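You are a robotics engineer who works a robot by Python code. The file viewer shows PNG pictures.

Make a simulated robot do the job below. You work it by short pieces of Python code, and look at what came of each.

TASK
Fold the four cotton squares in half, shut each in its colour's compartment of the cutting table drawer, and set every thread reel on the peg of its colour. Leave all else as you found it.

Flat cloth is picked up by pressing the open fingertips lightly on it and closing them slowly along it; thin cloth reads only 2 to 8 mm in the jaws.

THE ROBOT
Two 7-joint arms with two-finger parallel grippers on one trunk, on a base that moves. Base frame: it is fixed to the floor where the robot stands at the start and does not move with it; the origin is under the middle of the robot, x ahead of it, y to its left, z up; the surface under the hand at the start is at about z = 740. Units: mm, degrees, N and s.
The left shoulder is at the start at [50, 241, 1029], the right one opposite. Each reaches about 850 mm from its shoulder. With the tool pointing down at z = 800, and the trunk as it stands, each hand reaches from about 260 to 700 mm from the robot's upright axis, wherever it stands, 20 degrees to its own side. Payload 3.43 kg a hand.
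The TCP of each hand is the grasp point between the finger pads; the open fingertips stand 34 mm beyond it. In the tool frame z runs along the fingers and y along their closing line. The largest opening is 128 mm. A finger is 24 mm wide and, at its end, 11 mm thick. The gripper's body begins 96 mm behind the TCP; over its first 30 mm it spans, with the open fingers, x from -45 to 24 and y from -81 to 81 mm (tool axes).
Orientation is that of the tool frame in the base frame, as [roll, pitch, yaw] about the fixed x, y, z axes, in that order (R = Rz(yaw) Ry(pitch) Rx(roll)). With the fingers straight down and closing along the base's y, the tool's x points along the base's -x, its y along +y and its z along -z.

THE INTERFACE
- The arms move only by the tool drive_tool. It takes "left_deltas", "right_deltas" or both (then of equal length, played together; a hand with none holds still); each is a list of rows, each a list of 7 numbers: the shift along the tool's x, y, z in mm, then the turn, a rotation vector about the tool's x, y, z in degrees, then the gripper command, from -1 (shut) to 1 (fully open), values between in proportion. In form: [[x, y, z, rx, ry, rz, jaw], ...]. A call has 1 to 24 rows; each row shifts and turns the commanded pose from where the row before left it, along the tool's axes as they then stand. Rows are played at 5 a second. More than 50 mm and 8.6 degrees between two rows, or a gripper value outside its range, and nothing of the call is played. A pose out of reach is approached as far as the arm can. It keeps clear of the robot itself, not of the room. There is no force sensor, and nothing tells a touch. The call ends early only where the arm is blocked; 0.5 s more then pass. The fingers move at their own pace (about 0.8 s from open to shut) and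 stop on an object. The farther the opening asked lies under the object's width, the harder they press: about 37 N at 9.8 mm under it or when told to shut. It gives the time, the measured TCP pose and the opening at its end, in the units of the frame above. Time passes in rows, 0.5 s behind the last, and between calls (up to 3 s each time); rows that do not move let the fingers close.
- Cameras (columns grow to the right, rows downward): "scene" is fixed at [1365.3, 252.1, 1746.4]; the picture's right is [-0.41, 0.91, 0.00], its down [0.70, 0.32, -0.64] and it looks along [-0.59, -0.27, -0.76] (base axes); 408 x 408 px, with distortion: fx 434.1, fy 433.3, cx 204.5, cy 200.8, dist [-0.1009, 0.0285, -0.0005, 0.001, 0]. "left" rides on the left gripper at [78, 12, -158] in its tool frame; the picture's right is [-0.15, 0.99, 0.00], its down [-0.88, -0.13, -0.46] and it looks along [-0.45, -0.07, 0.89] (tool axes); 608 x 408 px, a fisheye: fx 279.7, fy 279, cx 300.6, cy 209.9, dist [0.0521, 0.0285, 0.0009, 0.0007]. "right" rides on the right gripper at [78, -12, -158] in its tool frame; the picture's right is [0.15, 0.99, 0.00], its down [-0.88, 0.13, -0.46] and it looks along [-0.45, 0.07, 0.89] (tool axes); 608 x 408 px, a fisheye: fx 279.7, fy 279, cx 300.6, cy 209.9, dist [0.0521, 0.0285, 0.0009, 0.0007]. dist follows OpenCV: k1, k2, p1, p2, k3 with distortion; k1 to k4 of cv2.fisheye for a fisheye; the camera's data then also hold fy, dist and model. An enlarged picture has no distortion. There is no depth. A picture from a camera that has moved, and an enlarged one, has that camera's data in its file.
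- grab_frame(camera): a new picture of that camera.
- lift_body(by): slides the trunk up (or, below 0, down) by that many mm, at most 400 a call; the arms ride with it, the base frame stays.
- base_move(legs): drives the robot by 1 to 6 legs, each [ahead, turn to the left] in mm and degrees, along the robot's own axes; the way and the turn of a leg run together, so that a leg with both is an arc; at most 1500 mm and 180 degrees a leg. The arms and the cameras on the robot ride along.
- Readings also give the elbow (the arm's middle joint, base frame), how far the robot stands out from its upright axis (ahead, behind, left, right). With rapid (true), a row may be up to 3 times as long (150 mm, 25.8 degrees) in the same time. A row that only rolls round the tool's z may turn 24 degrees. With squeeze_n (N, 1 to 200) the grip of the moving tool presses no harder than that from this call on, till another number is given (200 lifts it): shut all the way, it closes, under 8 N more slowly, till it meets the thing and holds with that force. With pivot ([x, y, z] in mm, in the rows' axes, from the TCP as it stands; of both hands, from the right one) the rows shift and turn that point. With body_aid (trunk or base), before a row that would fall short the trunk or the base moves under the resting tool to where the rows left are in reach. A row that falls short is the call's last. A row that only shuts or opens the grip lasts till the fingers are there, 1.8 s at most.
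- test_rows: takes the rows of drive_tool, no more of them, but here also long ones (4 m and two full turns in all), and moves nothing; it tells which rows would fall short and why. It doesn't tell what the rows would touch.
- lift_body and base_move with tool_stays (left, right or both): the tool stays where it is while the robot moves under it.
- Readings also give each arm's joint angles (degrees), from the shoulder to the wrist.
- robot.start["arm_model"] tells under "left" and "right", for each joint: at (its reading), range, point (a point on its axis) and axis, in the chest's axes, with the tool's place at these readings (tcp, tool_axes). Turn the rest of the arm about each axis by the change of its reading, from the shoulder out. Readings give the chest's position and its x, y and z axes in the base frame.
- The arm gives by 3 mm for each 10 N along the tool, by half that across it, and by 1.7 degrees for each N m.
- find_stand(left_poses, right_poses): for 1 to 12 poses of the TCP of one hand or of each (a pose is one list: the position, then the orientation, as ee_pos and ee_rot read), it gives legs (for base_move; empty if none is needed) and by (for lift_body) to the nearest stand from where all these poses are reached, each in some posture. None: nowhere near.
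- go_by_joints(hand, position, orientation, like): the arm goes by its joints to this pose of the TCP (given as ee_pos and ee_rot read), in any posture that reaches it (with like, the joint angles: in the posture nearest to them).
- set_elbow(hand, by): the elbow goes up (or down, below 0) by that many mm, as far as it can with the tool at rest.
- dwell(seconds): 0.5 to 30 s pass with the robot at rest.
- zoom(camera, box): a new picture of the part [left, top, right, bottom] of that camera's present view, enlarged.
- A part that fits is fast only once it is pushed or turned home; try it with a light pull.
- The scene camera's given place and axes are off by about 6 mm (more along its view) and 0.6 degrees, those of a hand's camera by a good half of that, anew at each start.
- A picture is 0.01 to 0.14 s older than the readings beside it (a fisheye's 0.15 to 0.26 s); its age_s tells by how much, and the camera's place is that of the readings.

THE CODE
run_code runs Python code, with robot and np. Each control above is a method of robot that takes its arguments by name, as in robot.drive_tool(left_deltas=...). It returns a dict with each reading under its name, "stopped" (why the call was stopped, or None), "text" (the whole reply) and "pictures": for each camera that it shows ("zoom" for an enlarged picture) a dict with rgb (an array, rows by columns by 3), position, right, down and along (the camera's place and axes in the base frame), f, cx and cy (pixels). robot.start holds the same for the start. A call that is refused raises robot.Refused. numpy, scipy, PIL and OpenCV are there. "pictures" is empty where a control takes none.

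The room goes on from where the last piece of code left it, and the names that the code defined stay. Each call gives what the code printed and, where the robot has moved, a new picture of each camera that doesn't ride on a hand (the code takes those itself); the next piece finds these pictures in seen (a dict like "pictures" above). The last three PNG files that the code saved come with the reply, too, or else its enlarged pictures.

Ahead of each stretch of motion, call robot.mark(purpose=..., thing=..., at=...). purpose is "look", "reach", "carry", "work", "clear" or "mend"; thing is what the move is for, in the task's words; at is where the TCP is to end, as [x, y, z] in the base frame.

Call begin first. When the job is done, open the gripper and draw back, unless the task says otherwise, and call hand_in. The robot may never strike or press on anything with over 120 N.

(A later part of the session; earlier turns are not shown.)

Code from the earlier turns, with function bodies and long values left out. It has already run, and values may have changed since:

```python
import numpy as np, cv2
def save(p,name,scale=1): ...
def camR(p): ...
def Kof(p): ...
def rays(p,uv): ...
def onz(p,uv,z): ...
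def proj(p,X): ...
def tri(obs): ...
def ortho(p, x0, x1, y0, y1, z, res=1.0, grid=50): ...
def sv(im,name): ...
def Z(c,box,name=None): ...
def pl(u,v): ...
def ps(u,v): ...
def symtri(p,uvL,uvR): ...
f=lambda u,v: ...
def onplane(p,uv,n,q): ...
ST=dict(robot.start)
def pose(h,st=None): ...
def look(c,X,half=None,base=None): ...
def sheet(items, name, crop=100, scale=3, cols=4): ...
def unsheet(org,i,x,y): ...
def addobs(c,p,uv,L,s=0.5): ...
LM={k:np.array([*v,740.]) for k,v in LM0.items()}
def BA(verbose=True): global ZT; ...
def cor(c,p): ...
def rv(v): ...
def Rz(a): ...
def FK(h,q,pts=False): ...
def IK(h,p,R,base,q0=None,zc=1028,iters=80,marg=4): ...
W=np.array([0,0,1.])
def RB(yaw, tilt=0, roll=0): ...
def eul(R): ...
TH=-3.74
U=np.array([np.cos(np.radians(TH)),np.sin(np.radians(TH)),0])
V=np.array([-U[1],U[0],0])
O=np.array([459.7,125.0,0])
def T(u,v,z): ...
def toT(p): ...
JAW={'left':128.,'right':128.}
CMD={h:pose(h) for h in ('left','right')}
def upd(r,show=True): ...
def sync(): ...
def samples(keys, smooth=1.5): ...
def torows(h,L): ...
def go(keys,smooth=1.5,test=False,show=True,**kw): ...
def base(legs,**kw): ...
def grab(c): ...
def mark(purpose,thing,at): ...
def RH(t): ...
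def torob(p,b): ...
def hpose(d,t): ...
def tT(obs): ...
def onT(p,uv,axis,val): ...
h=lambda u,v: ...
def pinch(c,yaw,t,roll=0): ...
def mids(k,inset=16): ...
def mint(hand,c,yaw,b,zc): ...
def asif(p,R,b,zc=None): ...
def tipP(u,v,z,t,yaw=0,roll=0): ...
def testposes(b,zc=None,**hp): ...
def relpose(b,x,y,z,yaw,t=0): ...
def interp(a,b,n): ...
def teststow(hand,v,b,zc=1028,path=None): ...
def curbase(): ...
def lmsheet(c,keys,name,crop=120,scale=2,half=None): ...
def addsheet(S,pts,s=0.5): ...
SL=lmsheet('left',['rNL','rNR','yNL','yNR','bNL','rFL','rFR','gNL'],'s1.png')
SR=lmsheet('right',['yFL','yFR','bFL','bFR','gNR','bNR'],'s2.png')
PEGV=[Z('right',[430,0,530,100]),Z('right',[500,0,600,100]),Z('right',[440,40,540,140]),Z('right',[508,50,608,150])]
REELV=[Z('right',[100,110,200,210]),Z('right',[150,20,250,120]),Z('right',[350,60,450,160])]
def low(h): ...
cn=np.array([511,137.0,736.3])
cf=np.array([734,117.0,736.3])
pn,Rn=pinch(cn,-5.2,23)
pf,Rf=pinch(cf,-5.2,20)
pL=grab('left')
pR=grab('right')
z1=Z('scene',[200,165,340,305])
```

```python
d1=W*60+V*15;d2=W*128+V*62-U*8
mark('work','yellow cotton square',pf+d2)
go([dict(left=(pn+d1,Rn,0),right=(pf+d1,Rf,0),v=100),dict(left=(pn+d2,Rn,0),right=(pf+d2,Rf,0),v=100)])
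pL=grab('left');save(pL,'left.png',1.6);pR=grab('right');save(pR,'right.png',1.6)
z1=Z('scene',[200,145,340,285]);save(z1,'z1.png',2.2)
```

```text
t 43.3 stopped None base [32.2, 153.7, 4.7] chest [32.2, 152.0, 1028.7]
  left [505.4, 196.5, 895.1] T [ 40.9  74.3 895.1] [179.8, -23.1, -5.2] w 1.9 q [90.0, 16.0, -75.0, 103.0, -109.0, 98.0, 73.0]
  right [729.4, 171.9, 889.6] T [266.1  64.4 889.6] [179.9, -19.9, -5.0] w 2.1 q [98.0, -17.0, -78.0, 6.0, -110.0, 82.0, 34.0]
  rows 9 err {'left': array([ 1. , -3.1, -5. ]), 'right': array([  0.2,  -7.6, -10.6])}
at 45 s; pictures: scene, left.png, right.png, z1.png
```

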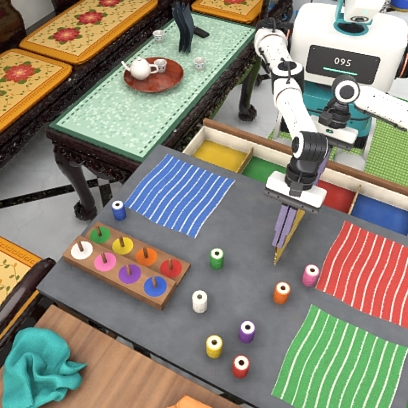

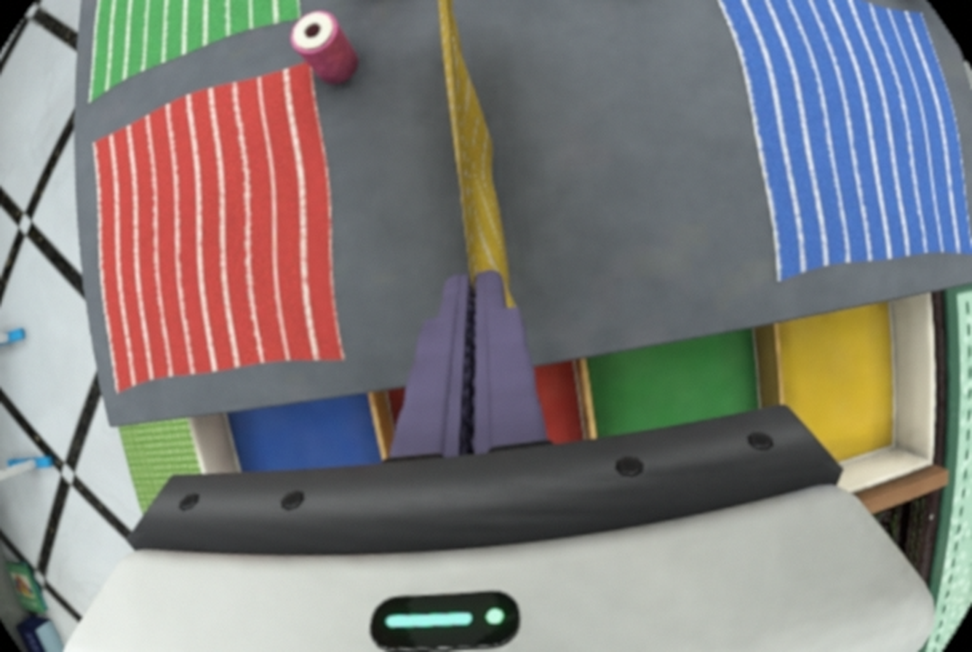

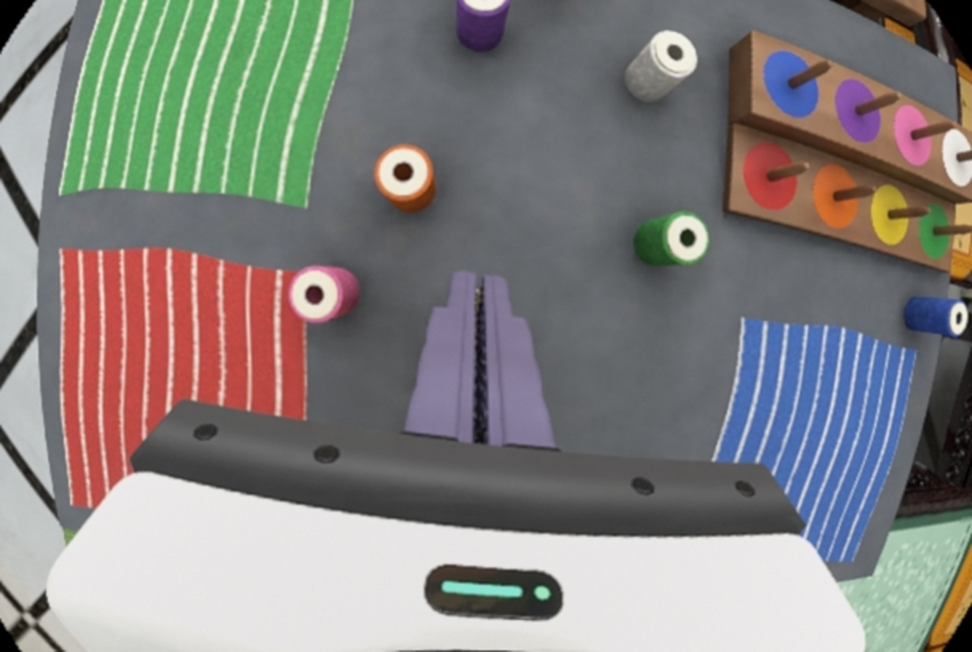

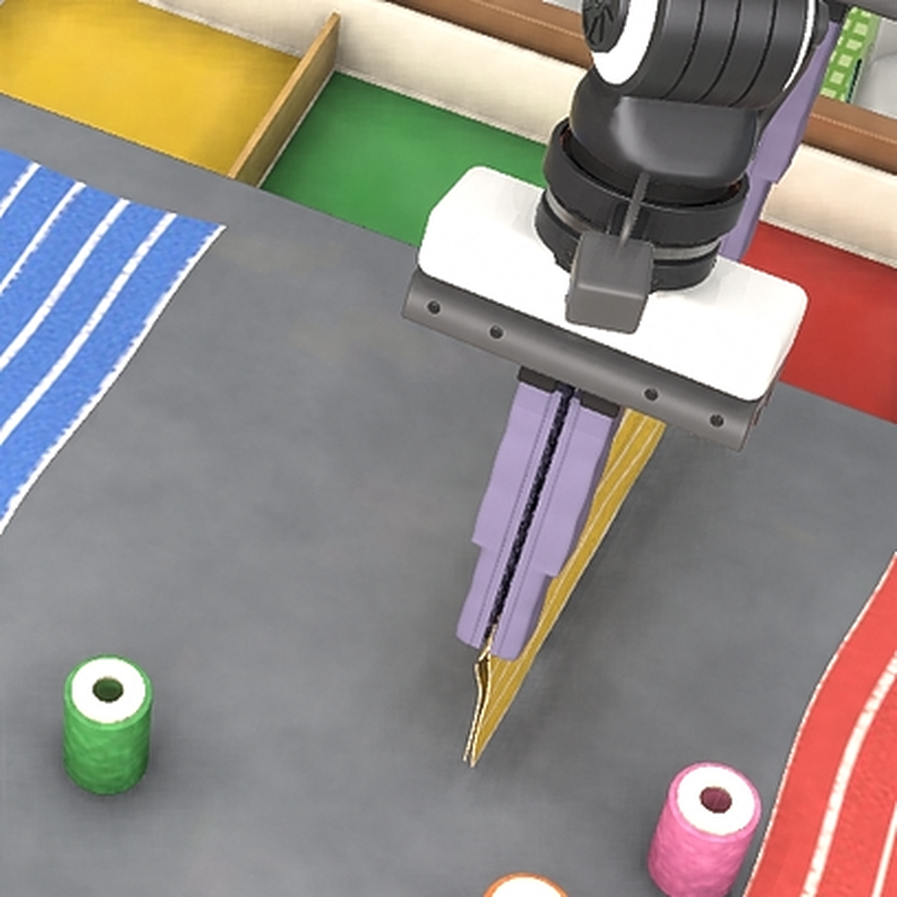

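```python
print(ST['left_ee_pos'],ST['right_ee_pos'],CMD['left'][0],CMD['right'][0],ST['right_joint angles'],ST['right_elbow'])
def pair(un,uf,v,z,tn,tf,roll,jaw,near='left',dv=0,yaw=-1.5):
    far='right' if near=='left' else 'left'
    return {near:(*pinch(T(un,v+dv,z),TH+yaw,tn,roll),jaw),far:(*pinch(T(uf,v,z),TH+yaw,tf,roll),jaw)}
for roll,ve in ((20,-85),(15,-85),(10,-85)):
    keys=[dict(**pair(36,260,35,836,23,20,3,0,dv=5),v=90),dict(**pair(36,260,ve+15,762,23,20,roll,0,dv=4),v=90),dict(**pair(36,260,ve,752,23,20,roll,0,dv=3),v=60),dict(**pair(36,260,ve-25,765,23,20,roll,30,dv=3),v=60)]
    go(keys,test=True)
```

```text
[505.4, 196.5, 895.1] [729.4, 171.9, 889.6] [504.4 199.6 900.1] [729.2 179.5 900.2] [97.7, -17.4, -78.4, 5.6, -109.5, 81.7, 33.5] [379.3, 53.9, 1072.0]
16 rows; left hand would fall short: row 10, 11, 12, 13, 14, 15, 16 (row 10: the arm would meet the robot's body; short by 5.0 mm and 1.0 degrees; no clear posture reaches the last pose from here; it does with the tool turned by [-21.0, -15.0, -15.0] degrees about the base axes; with body_aid the robot looks for a place from which the rows are in reach)
16 rows; left hand would fall short: row 11, 12, 13, 14, 15, 16 (row 11: the arm would meet the robot's body; short by 8.0 mm and 1.0 degrees; no clear posture reaches the last pose from here; it does with the tool turned by [-21.0, -16.0, -13.0] degrees about the base axes; with body_aid the robot looks for a place from which the rows are in reach)
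16 rows; left hand would fall short: row 13, 14, 15, 16 (row 13: the arm would meet the robot's body; short by 10.0 mm and 0.0 degrees; no clear posture reaches the last pose from here; it does with the tool turned by [-21.0, -18.0, -12.0] degrees about the base axes; with body_aid the robot looks for a place from which the rows are in reach)
at 45 s; pictures: scene
```

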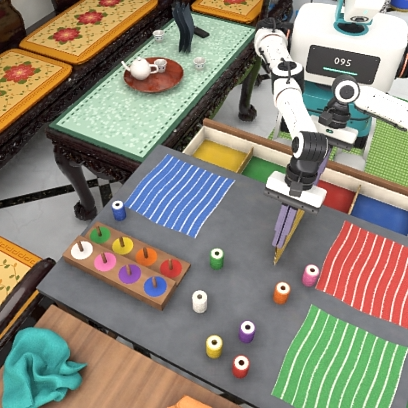

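```python
_upd=upd
LAST={}
def upd(r,show=True):
    if 'fall' in r['text'] or 'short' in r['text']: print('NOTE:',[l for l in r['text'].split('\n') if 'short' in l][:3])
    LAST['r']=r;_upd(r,show)
sync()
def two(nr,fr,jaw,near='left',yaw=-2):
    far='right' if near=='left' else 'left'
    return {near:(*pinch(T(*nr[:3]),TH+yaw,nr[3],nr[4]),jaw),far:(*pinch(T(*fr[:3]),TH+yaw,fr[3],fr[4]),jaw)}
keys=[dict(**two((39,48,838,23,1),(263,36,838,20,3),0),v=90),dict(**two((38,-45,762,22,5),(262,-57,762,20,18),0),v=90),dict(**two((38,-58,751,22,5),(262,-70,753,20,20),0),v=60)]
rel=[dict(**two((38,-60,751,22,5),(262,-72,755,20,20),26),t=0.5),dict(**two((38,-85,753,22,5),(262,-97,757,20,20),26),v=60)]
r=go(keys+rel,test=True)
if 'every row' in r['text']:
    mark('work','yellow cotton square',keys[-1]['right'][0])
    go(keys)
    pL=grab('left');save(pL,'left.png',1.6);pR=grab('right');save(pR,'right.png',1.6)
    z1=Z('scene',[180,155,320,295]);save(z1,'z1.png',2.2)
```

```text
17 rows; every row is in reach
t 47.7 stopped None base [32.2, 153.7, 4.7] chest [32.2, 151.9, 1029.0]
  left [491.1, 61.2, 786.3] T [ 35.5 -61.6 786.3] [-174.8, -22.0, -7.7] w 1.9 q [84.0, -10.0, -88.0, 82.0, -119.0, 93.0, 79.0]
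  right [714.7, 22.9, 785.7] T [261.1 -85.2 785.7] [-158.7, -18.9, -13.1] w 2.1 q [75.0, 33.0, -69.0, 69.0, -107.0, 69.0, 48.0]
  rows 12 err {'left': array([-0.4, -0.5, -0.4]), 'right': array([ 0.2, -3. , -1. ])}
at 48 s; pictures: scene, left.png, right.png, z1.png
```

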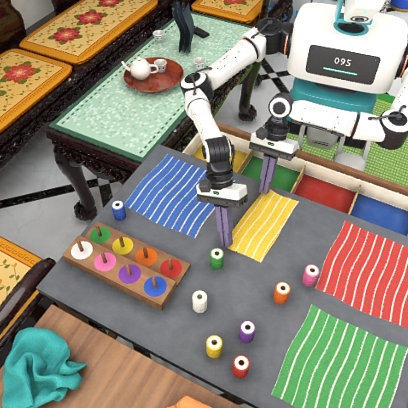

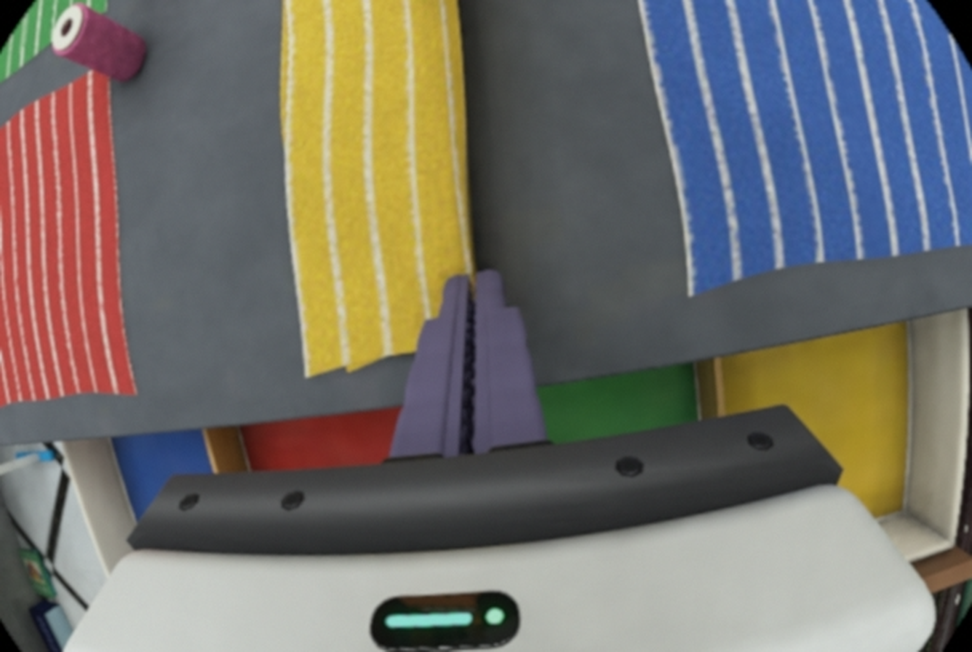

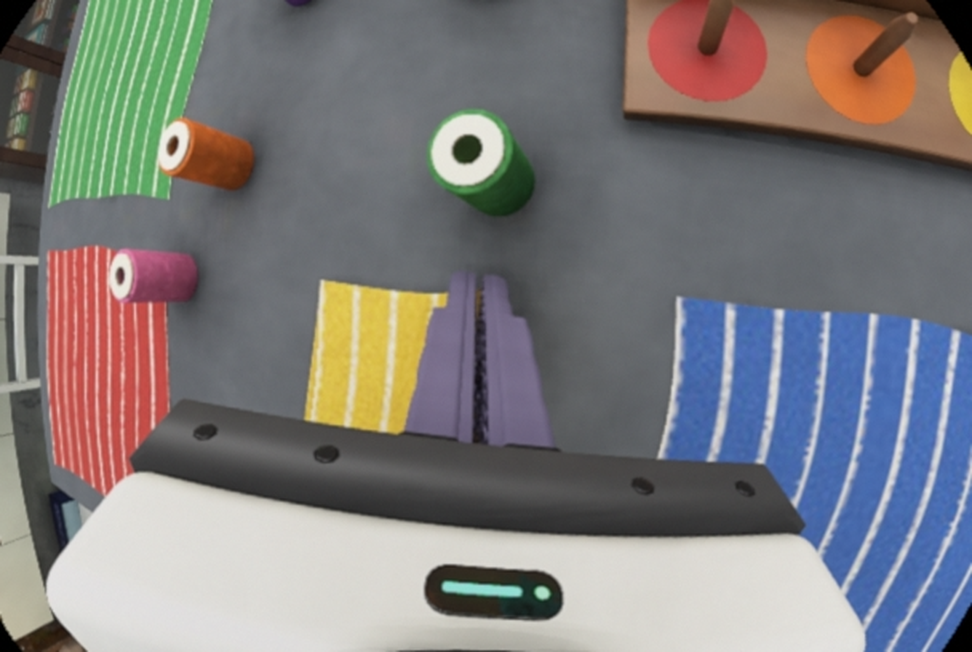

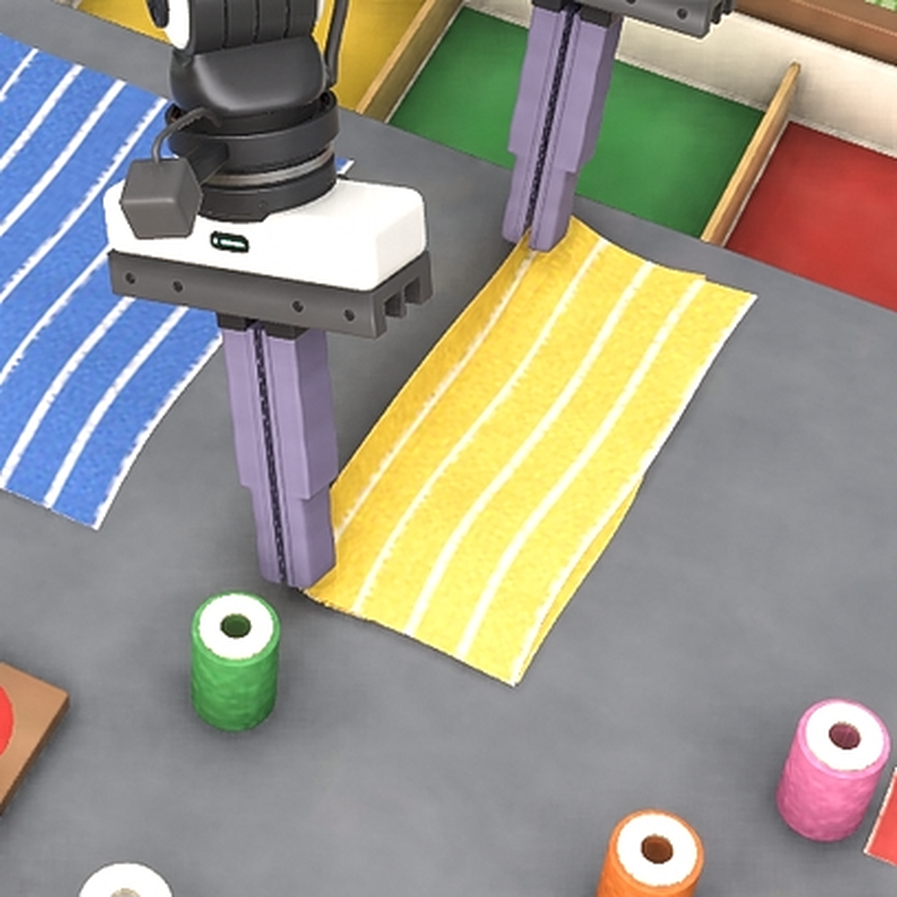

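```python
up=dict(left=(*pinch(T(10,-20,830),TH-2,22,0),40),right=(*pinch(T(235,-45,800),TH-4,32,0),42),v=140)
mark('clear','yellow cotton square',up['right'][0])
go(rel+[dict(**two((36,-88,775,22,4),(258,-98,778,22,16),30),v=100),up],test=True)
go(rel+[dict(**two((36,-88,775,22,4),(258,-98,778,22,16),30),v=100),up])
pL=grab('left');save(pL,'left.png',1.6);pR=grab('right');save(pR,'right.png',1.6)
z1=Z('scene',[180,155,320,295]);save(z1,'z1.png',2.2)
```

```text
11 rows; every row is in reach
t 51.9 stopped None base [32.2, 153.7, 4.7] chest [32.2, 151.9, 1029.0]
  left [464.7, 103.4, 864.7] T [  6.4 -21.2 864.7] [180.0, -22.0, -5.9] w 40.0 q [88.0, 0.0, -78.0, 98.0, -112.0, 100.0, 83.0]
  right [683.1, 65.5, 834.3] T [226.8 -44.8 834.3] [-179.9, -32.3, -8.0] w 41.3 q [83.0, 25.0, -79.0, 83.0, -127.0, 85.0, 69.0]
  rows 11 err {'left': array([-1.6, -1.2, -1.1]), 'right': array([ 0. , -0.4, -0.6])}
at 52 s; pictures: scene, left.png, right.png, z1.png
```

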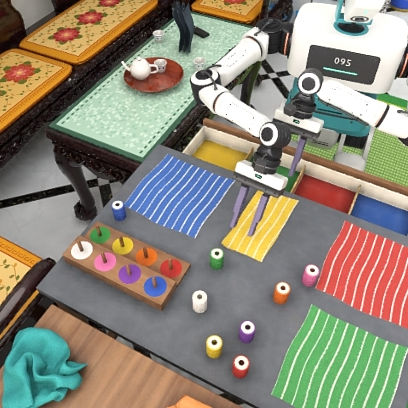

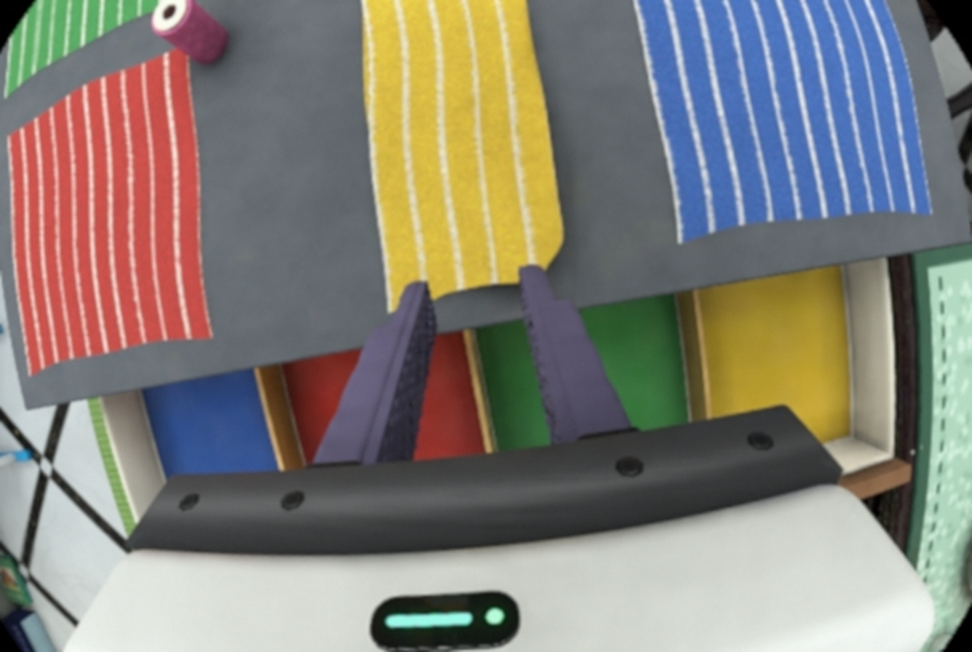

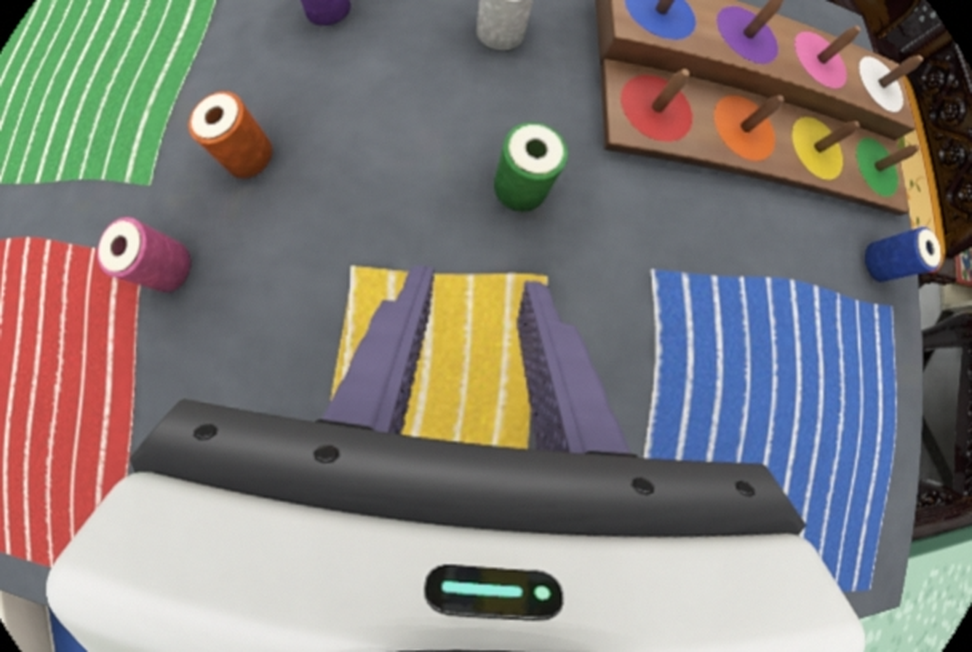

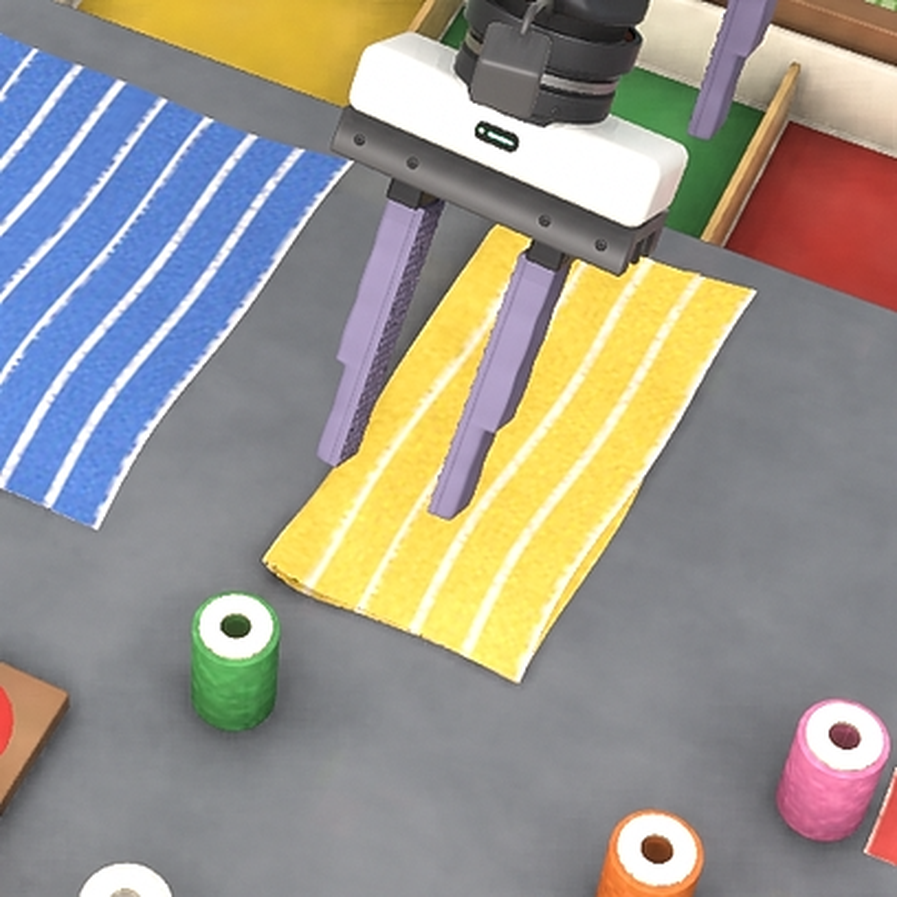

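```python
def orthoT(p,u0,u1,v0,v1,z,res=0.5,grid=50,marks=()):
    us=np.arange(u1,u0,-res);vs=np.arange(v1,v0,-res);Vv,Uu=np.meshgrid(vs,us)
    pts=O+Uu.reshape(-1,1)*U+Vv.reshape(-1,1)*V+W*z
    uv=proj(p,pts).astype(np.float32)
    im=np.ascontiguousarray(cv2.remap(p['rgb'],uv[:,0].reshape(Uu.shape),uv[:,1].reshape(Uu.shape),cv2.INTER_CUBIC))
    ov=im.copy()
    for x in range(int(np.ceil(u0/grid))*grid,int(u1),grid):
        r=int(round((u1-x)/res));cv2.line(ov,(0,r),(im.shape[1],r),(0,0,0),1)
    for y in range(int(np.ceil(v0/grid))*grid,int(v1),grid):
        c=int(round((v1-y)/res));cv2.line(ov,(c,0),(c,im.shape[0]),(0,0,0),1)
    im=cv2.addWeighted(im,0.7,ov,0.3,0)
    for x in range(int(np.ceil(u0/grid))*grid,int(u1),grid): cv2.putText(im,str(x),(2,int((u1-x)/res)-2),0,0.4,(255,0,255),1)
    for y in range(int(np.ceil(v0/grid))*grid,int(v1),grid): cv2.putText(im,str(y),(int((v1-y)/res)+2,12),0,0.4,(255,0,255),1)
    for m in marks: cv2.drawMarker(im,(int((v1-m[1])/res),int((u1-m[0])/res)),(255,0,255),0,12,1)
    return im
sv(np.hstack([orthoT(p,-20,320,-130,90,741) for p in (pL,pR,cor('scene',z1))]),'o1.png')
za=Z('left',[220,110,380,230],'za.png')
```

```text
at 52 s; pictures: o1.png, za.png
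```

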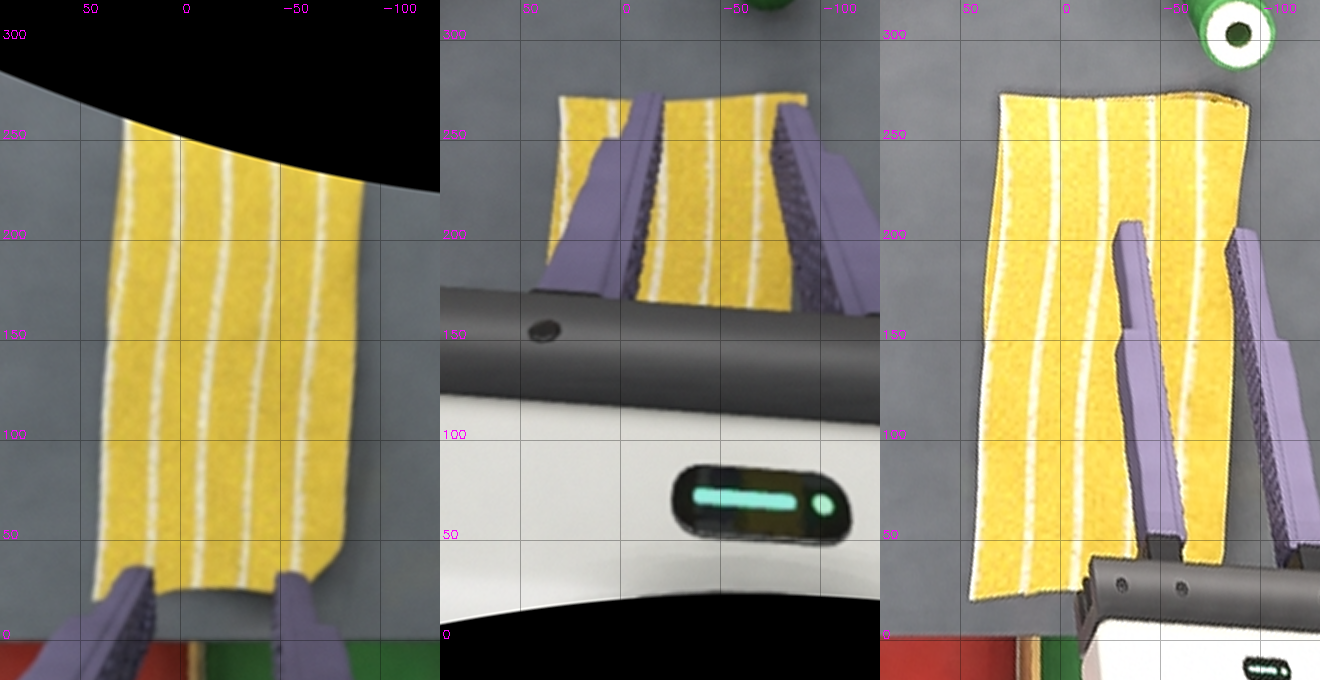

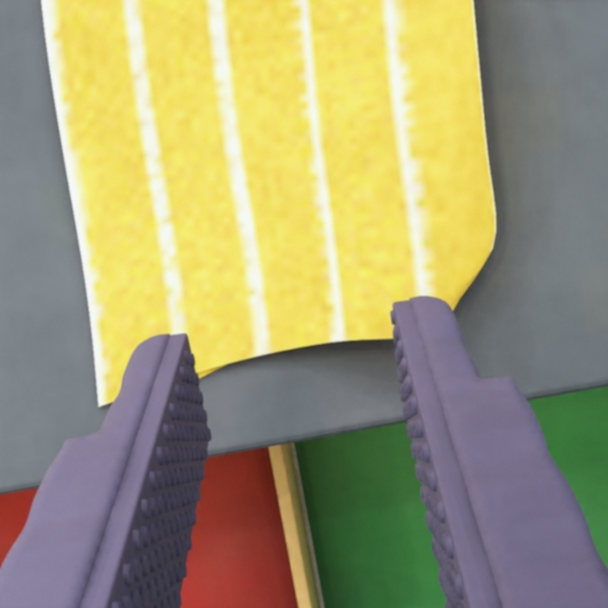

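```python
BB=(32,153,-43)
bfar=np.array([712,-184.5,737.]); 
pbf,Rbf=pinch(bfar,-5.6,27)
Lw=asif(pbf+[-25,0,105],Rbf,BB)
c=T(253,-31,740.0);pg,Rg=pinch(c,TH-3,36)
l0=CMD['left']
mid=interp(l0,Lw,3)
keys=[dict(left=(*mid[0],42),right=(pg+[-6,0,32],Rg,52)),dict(left=(*mid[1],42),right=(pg+W*10,Rg,52)),dict(left=(*Lw,42),right=(pg,Rg,52),t=0.4)]
r=go(keys,test=True)
if 'every row' in r['text']:
    mark('reach','folded yellow cotton square',pg)
    go(keys);print(low('right'))
```

```text
12 rows; every row is in reach
t 54.9 stopped None base [32.2, 153.7, 4.7] chest [31.7, 151.9, 1029.0]
  left [713.6, 410.0, 878.2] T [234.8 301.  878.2] [-179.7, -27.1, 42.5] w 41.9 q [92.0, 10.0, -80.0, 43.0, -121.0, 89.0, 69.0]
  right [700.2, 77.4, 777.6] T [243.1 -31.8 777.6] [-180.0, -36.3, -7.0] w 51.5 q [78.0, 23.0, -83.0, 79.0, -136.0, 77.0, 72.0]
  rows 12 err {'left': array([-3. , -1.7,  0.7]), 'right': array([ 0.7, -1.4,  3.3])}
743.3902868473594
at 55 s; pictures: scene
```

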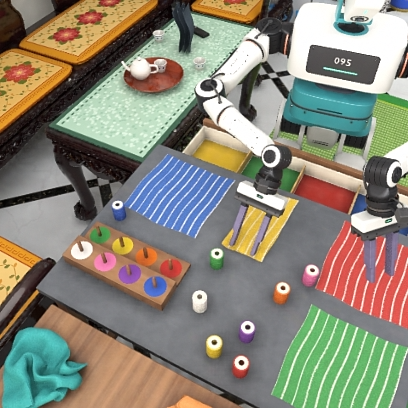

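```python
def closeslow(hands,n=9,dz=0.5):
    kw={}
    for h in hands:
        p,R=CMD[h];w=JAW[h]
        L=[(p+W*dz*(i+1)/(n+2),R,max(0,w*(1-(i+1)/n))) for i in range(n+2)]
        kw[h+'_deltas']=torows(h,L)
    r=robot.drive_tool(**kw);upd(r)
    for h in hands: CMD[h]=(CMD[h][0]+W*dz,CMD[h][1]);JAW[h]=0
mark('reach','folded yellow cotton square',pg)
closeslow(['right'],10)
pR=grab('right');print(ST['right_gripper_width'],low('right'));save(pR,'right.png',1.6)
z1=Z('scene',[205,195,275,265]);save(z1,'z1.png',2.2)
```

```text
t 69.4 stopped None base [32.2, 153.7, 4.7] chest [31.8, 152.0, 1029.0]
  left [713.6, 410.0, 878.1] T [234.8 301.  878.1] [-179.7, -27.1, 42.5] w 41.9 q [92.0, 10.0, -80.0, 43.0, -121.0, 89.0, 69.0]
  right [698.8, 77.1, 776.4] T [241.7 -32.2 776.4] [180.0, -36.7, -7.1] w 2.3 q [78.0, 23.0, -83.0, 80.0, -136.0, 77.0, 72.0]
2.3 742.2669389054938
at 69 s; pictures: scene, right.png, z1.png
```

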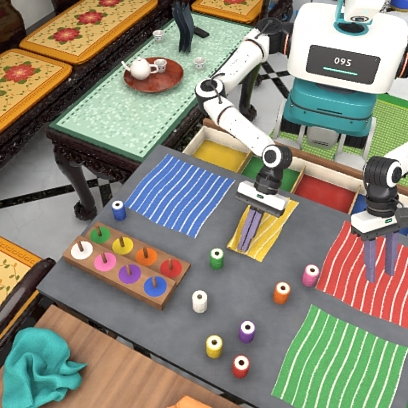

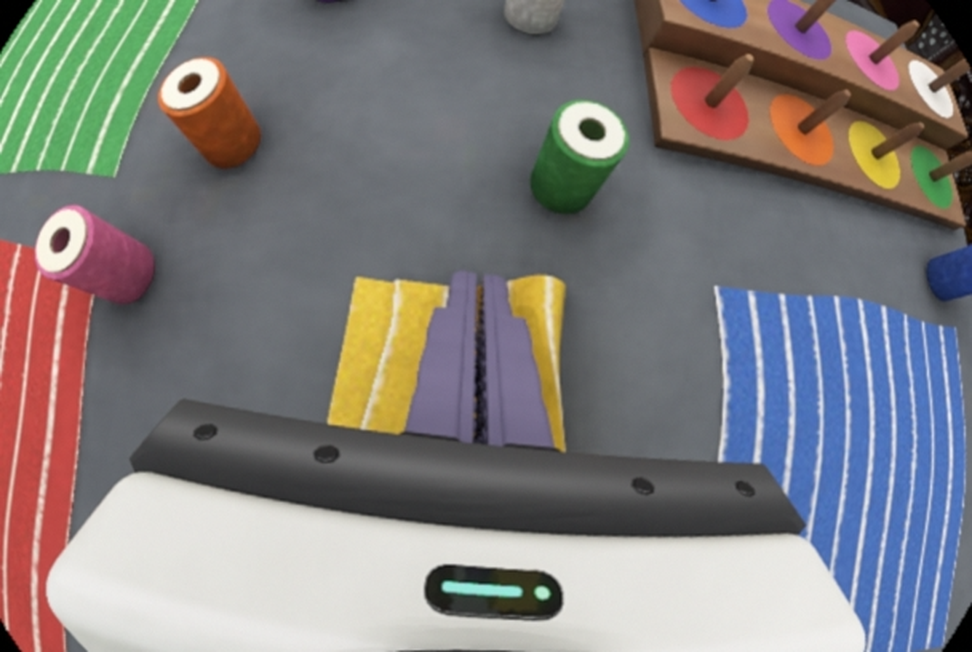

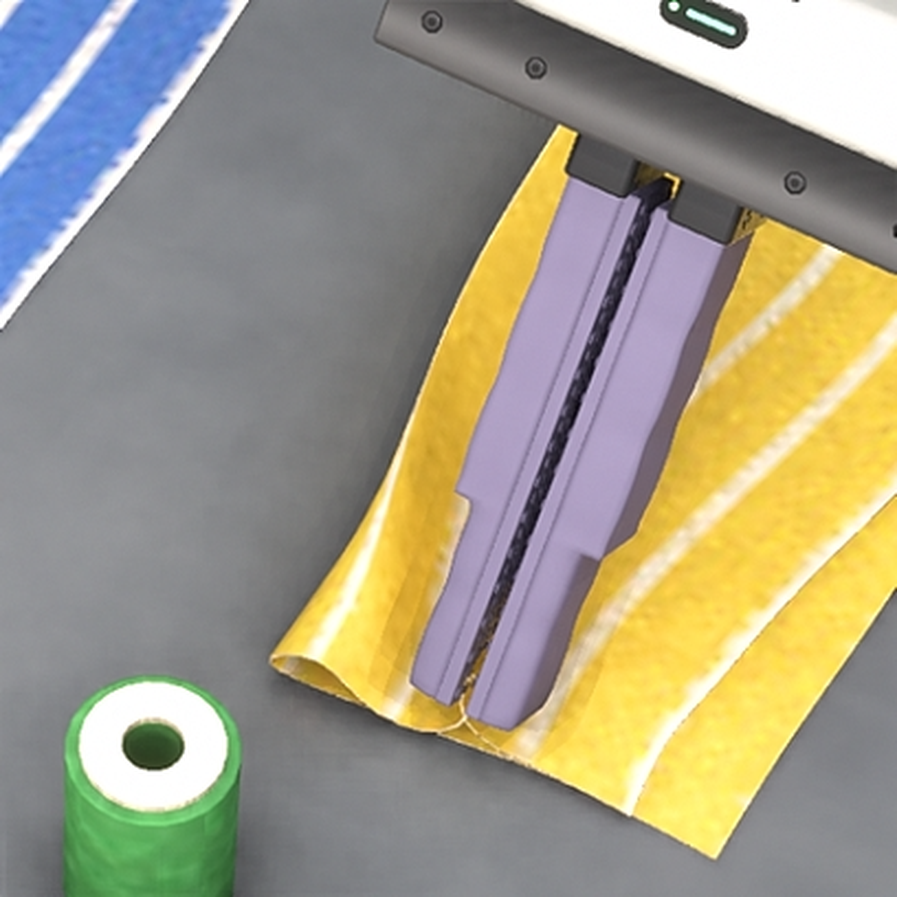

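```python
def cp(u,v,z,t,roll=0,yaw=0): return pinch(T(u,v,z),TH+yaw,t,roll)
def testpair(b,path,near,zc=None,lead=7):
    far='right' if near=='left' else 'left';L={}
    for h,i in ((near,0),(far,1)):
        ps=[asif(*cp(*k[i]),b,zc) for k in path]
        up=(CMD[h][0]+W*70,CMD[h][1])
        L[h]=[up]+interp(up,ps[0],lead)
        m=max(1,(23-lead)//max(1,len(ps)-1))
        for a,c in zip(ps[:-1],ps[1:]): L[h]+=interp(a,c,m)
    t=robot.test_rows(**{h+'_deltas':torows(h,[(p,R,0) for p,R in L[h]]) for h in L})['text']
    return t
for b in ((32,153,-45),(-40,200,-45),(-60,190,-35)):
  for rn,rf in ((0,0),(12,-5),(20,-5)):
    path=[((-225,-170,850,20,rn),(-53,-170,830,22,rf)),((-225,-215,740,20,rn),(-53,-215,700,22,rf)),((-180,-280,715,24,rn),(-5,-280,672,32,rf)),((-162,-325,650,28,rn),(10,-330,648,35,rf))]
    print(b,rn,rf,testpair(b,path,'right')[:330])
```

```text
(32, 153, -45) 0 0 right hand would fall short: row 16, 17, 18, 19, 20, 21, 22, 23 (row 16: the arm would meet the other arm; short by 13.0 mm and 1.0 degrees; another posture of the arm reaches the last pose; with body_aid the robot looks for a place from which the rows are in reach)
(32, 153, -45) 12 -5 every row is in reach
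(32, 153, -45) 20 -5 every row is in reach
(-40, 200, -45) 0 0 right hand would fall short: row 16, 17, 18, 19, 20, 21, 22, 23 (row 16: the arm would meet the other arm; short by 13.0 mm and 1.0 degrees; another posture of the arm reaches the last pose; with body_aid the robot looks for a place from which the rows are in reach)
(-40, 200, -45) 12 -5 every row is in reach
(-40, 200, -45) 20 -5 every row is in reach
(-60, 190, -35) 0 0 left hand would fall short: row 23 (row 23: the arm would meet the robot's body; short by 12.0 mm and 1.0 degrees; no clear posture reaches the last pose from here; it does with the base 100.0 mm ahead and 0.0 to the left; it does with the tool turned by [-1.0, -14.0, -6.0] degrees about the base axes; with body_aid the robot lo
(-60, 190, -35) 12 -5 every row is in reach
(-60, 190, -35) 20 -5 every row is in reach
at 69 s; pictures: scene
```

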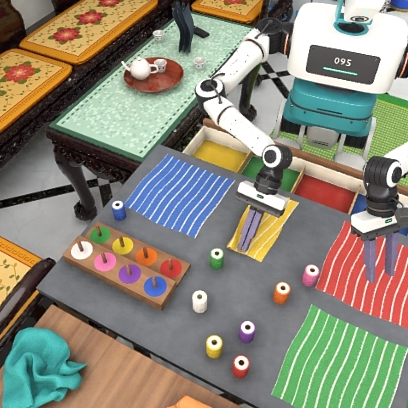

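```python
def stowpath(vwall,sg,rn,rf,dend=136,tn=28,tf=35,sp=172,uend=10):
    # sg: direction of the sweep along v; d: distance from the trailing wall
    v=lambda d:vwall+sg*d
    un=uend-sp
    return [((un-62,v(-62),838,tn-6,rn*.5),(uend-62,v(-62),826,tf-11,rf*.5)),
            ((un-62,v(30),738,tn-6,rn*.7),(uend-62,v(30),696,tf-8,rf*.7)),
            ((un-22,v(92),722,tn-3,rn),(uend-26,v(92),685,tf-1,rf)),
            ((un-4,v(112),700,tn-1,rn),(uend-8,v(112),668,tf,rf)),
            ((un,v(dend),651,tn,rn),(uend,v(dend),649,tf,rf))]
for hd in (-33,-37,-41):
    b=(32,153,hd)
    print(hd,'pick y',testpair(b,[((52,-75,800,28,0),(224,-85,800,30,0)),((52,-75,740,28,0),(224,-85,740,30,0)),((20,-110,870,28,0),(192,-120,870,30,0))],'right')[:150])
    print(hd,'stow y',testpair(b,stowpath(-198,-1,8,-9),'right')[:150])
    print(hd,'pick b',testpair(b,[((62,-285,800,28,0),(236,-291,800,32,0)),((62,-285,740,28,0),(236,-291,740,32,0)),((30,-255,870,28,0),(204,-260,870,32,0))],'right')[:150])
```

```text
-33 pick y every row is in reach
-33 stow y left hand would fall short: row 9, 10, 11, 12, 13, 14, 15, 16, 17, 18, 19, 20 (row 9: the arm would meet the other arm; short by 37.0 mm and 1.0 degre
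-33 pick b every row is in reach
-37 pick y every row is in reach
-37 stow y right hand would fall short: row 8, 9, 10, 11, 12, 13, 14, 15 (row 8: the arm would meet the robot's body; short by 4.0 mm and 0.0 degrees; another po
-37 pick b left hand would fall short: row 8, 9, 10, 11, 12, 13, 14, 15, 16, 17, 18, 19, 20, 21, 22, 23 (row 8: the arm would meet the other arm; short by 7.0 mm
-41 pick y every row is in reach
-41 stow y right hand would fall short: row 10, 11, 12 (row 10: joint 4 at its end (1 is at the shoulder); short by 24.0 mm and 0.0 degrees; another posture of t
-41 pick b left hand would fall short: row 8, 9, 10, 11, 12, 13, 14, 15, 16, 18, 20, 21 (row 8: the arm would meet the other arm; short by 5.0 mm and 0.0 degrees
at 69 s; pictures: scene
```

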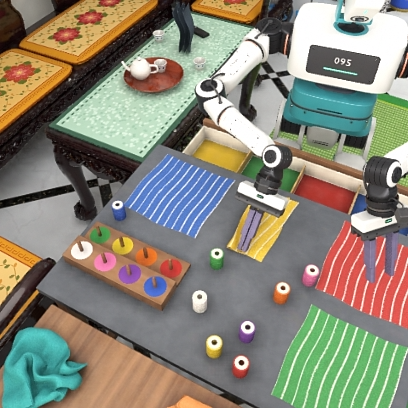

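```python
def short(t): return 'ok' if 'every row' in t else t[:t.find(';')][:130].replace('hand would fall short','')
for hd in (-33,-40):
  for back in (60,100,140):
    b=(32-back*np.cos(np.radians(hd)),153-back*np.sin(np.radians(hd)),hd)
    print(hd,back,np.array(b),'pick',short(testpair(b,[((52,-75,800,30,0),(224,-85,800,28,0)),((52,-75,740,30,0),(224,-85,740,28,0)),((20,-110,870,30,0),(192,-120,870,28,0))],'right')),
     '| stow',short(testpair(b,stowpath(-198,-1,8,-9),'right')))
```

```text
-33 60 [-18.3 185.7 -33. ] pick ok | stow ok
-33 100 [-51.9 207.5 -33. ] pick ok | stow left : row 23, 24 (row 23: the arm would meet the robot's body
-33 140 [-85.4 229.2 -33. ] pick left : row 9 (row 9: the arm would meet the other arm | stow left : row 20, 21, 22, 23, 24 (row 20: the arm would meet the robot's body
-40 60 [-14.  191.6 -40. ] pick ok | stow ok
-40 100 [-44.6 217.3 -40. ] pick ok | stow ok
-40 140 [-75.2 243.  -40. ] pick right : row 8, 9, 10, 11, 12, 13, 14, 15, 16, 17 (row 8: the arm would meet the robot's body | stow left : row 24 (row 24: the arm would meet the robot's body
at 69 s; pictures: scene
```

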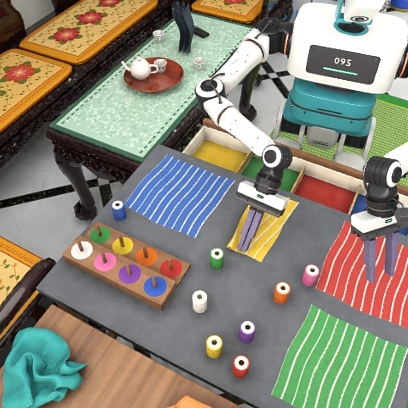

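```python
BS=(-32,171,-36)
print('pick',short(testpair(BS,[((52,-75,800,30,0),(224,-85,800,28,0)),((52,-75,740,30,0),(224,-85,740,28,0)),((20,-110,870,30,0),(192,-120,870,28,0))],'right')),'| stow',short(testpair(BS,stowpath(-198,-1,8,-9),'right')))
mark('mend','folded yellow cotton square',CMD['right'][0])
p,R=CMD['right']
L=[(p,R,w) for w in (14,27,40,52)]
r=robot.drive_tool(right_deltas=torows('right',L));upd(r);JAW['right']=52
z1=Z('scene',[205,195,275,265]);save(z1,'z1.png',2.2)
```

```text
pick ok | stow ok
t 71.6 stopped None base [32.2, 153.7, 4.7] chest [31.9, 152.0, 1029.0]
  left [713.6, 410.1, 878.0] T [234.8 301.1 878. ] [-179.7, -27.1, 42.5] w 41.9 q [92.0, 10.0, -80.0, 43.0, -121.0, 89.0, 69.0]
  right [698.8, 77.4, 776.6] T [241.7 -31.9 776.6] [-180.0, -36.5, -7.0] w 51.4 q [78.0, 23.0, -83.0, 79.0, -136.0, 77.0, 72.0]
at 72 s; pictures: scene, z1.png
```

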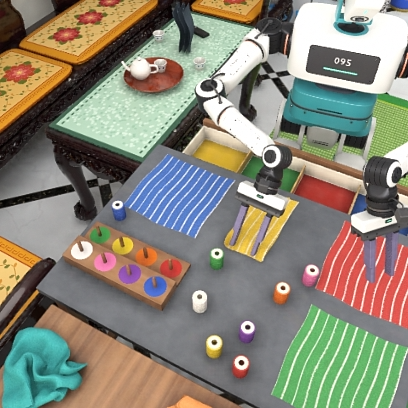

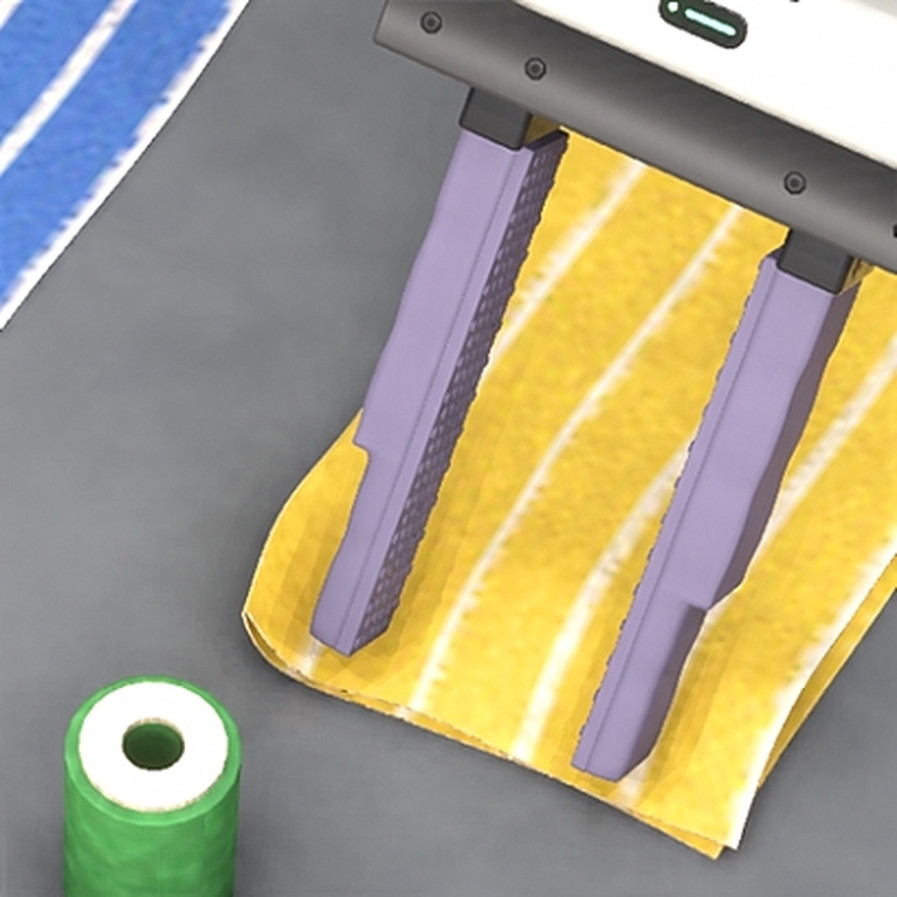

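```python
Hn=asif(*cp(40,-75,835,30,0,-2.5),BS);Hf=asif(*cp(212,-83,835,28,0,-2.5),BS)
p,R=CMD['right']
keys=[dict(right=(p+W*45-U*12,R,48),left=(*interp(CMD['left'],Hf,4)[0],40),v=140),dict(right=(*Hn,38),left=(*Hf,38))]
r=go(keys,test=True)
if 'every row' in r['text']:
    mark('reach','folded yellow cotton square',cp(224,-85,740,28)[0])
    go(keys,show=False);base([[-68,-41]])
    pL=grab('left');save(pL,'left.png',1.6);pR=grab('right');save(pR,'right.png',1.6)
    z1=Z('scene',[180,155,320,295])
    sv(np.hstack([orthoT(p,-20,320,-130,90,742) for p in (pL,pR,cor('scene',z1))]),'o1.png')
```

```text
13 rows; every row is in reach
t 77.9 stopped None base [-31.6, 166.6, -36.2] chest [-31.1, 169.6, 1028.0]
  left [656.6, 24.8, 870.3] T [203.  -87.1 870.3] [-179.6, -28.1, -6.5] w 38.0 q [89.0, 37.0, -79.0, 78.0, -120.0, 90.0, 68.0]
  right [487.5, 42.7, 867.6] T [ 33.1 -80.3 867.6] [-179.9, -30.1, -6.7] w 38.3 q [87.0, -14.0, -78.0, 71.0, -121.0, 83.0, 54.0]
at 78 s; pictures: scene, left.png, right.png, o1.png
```

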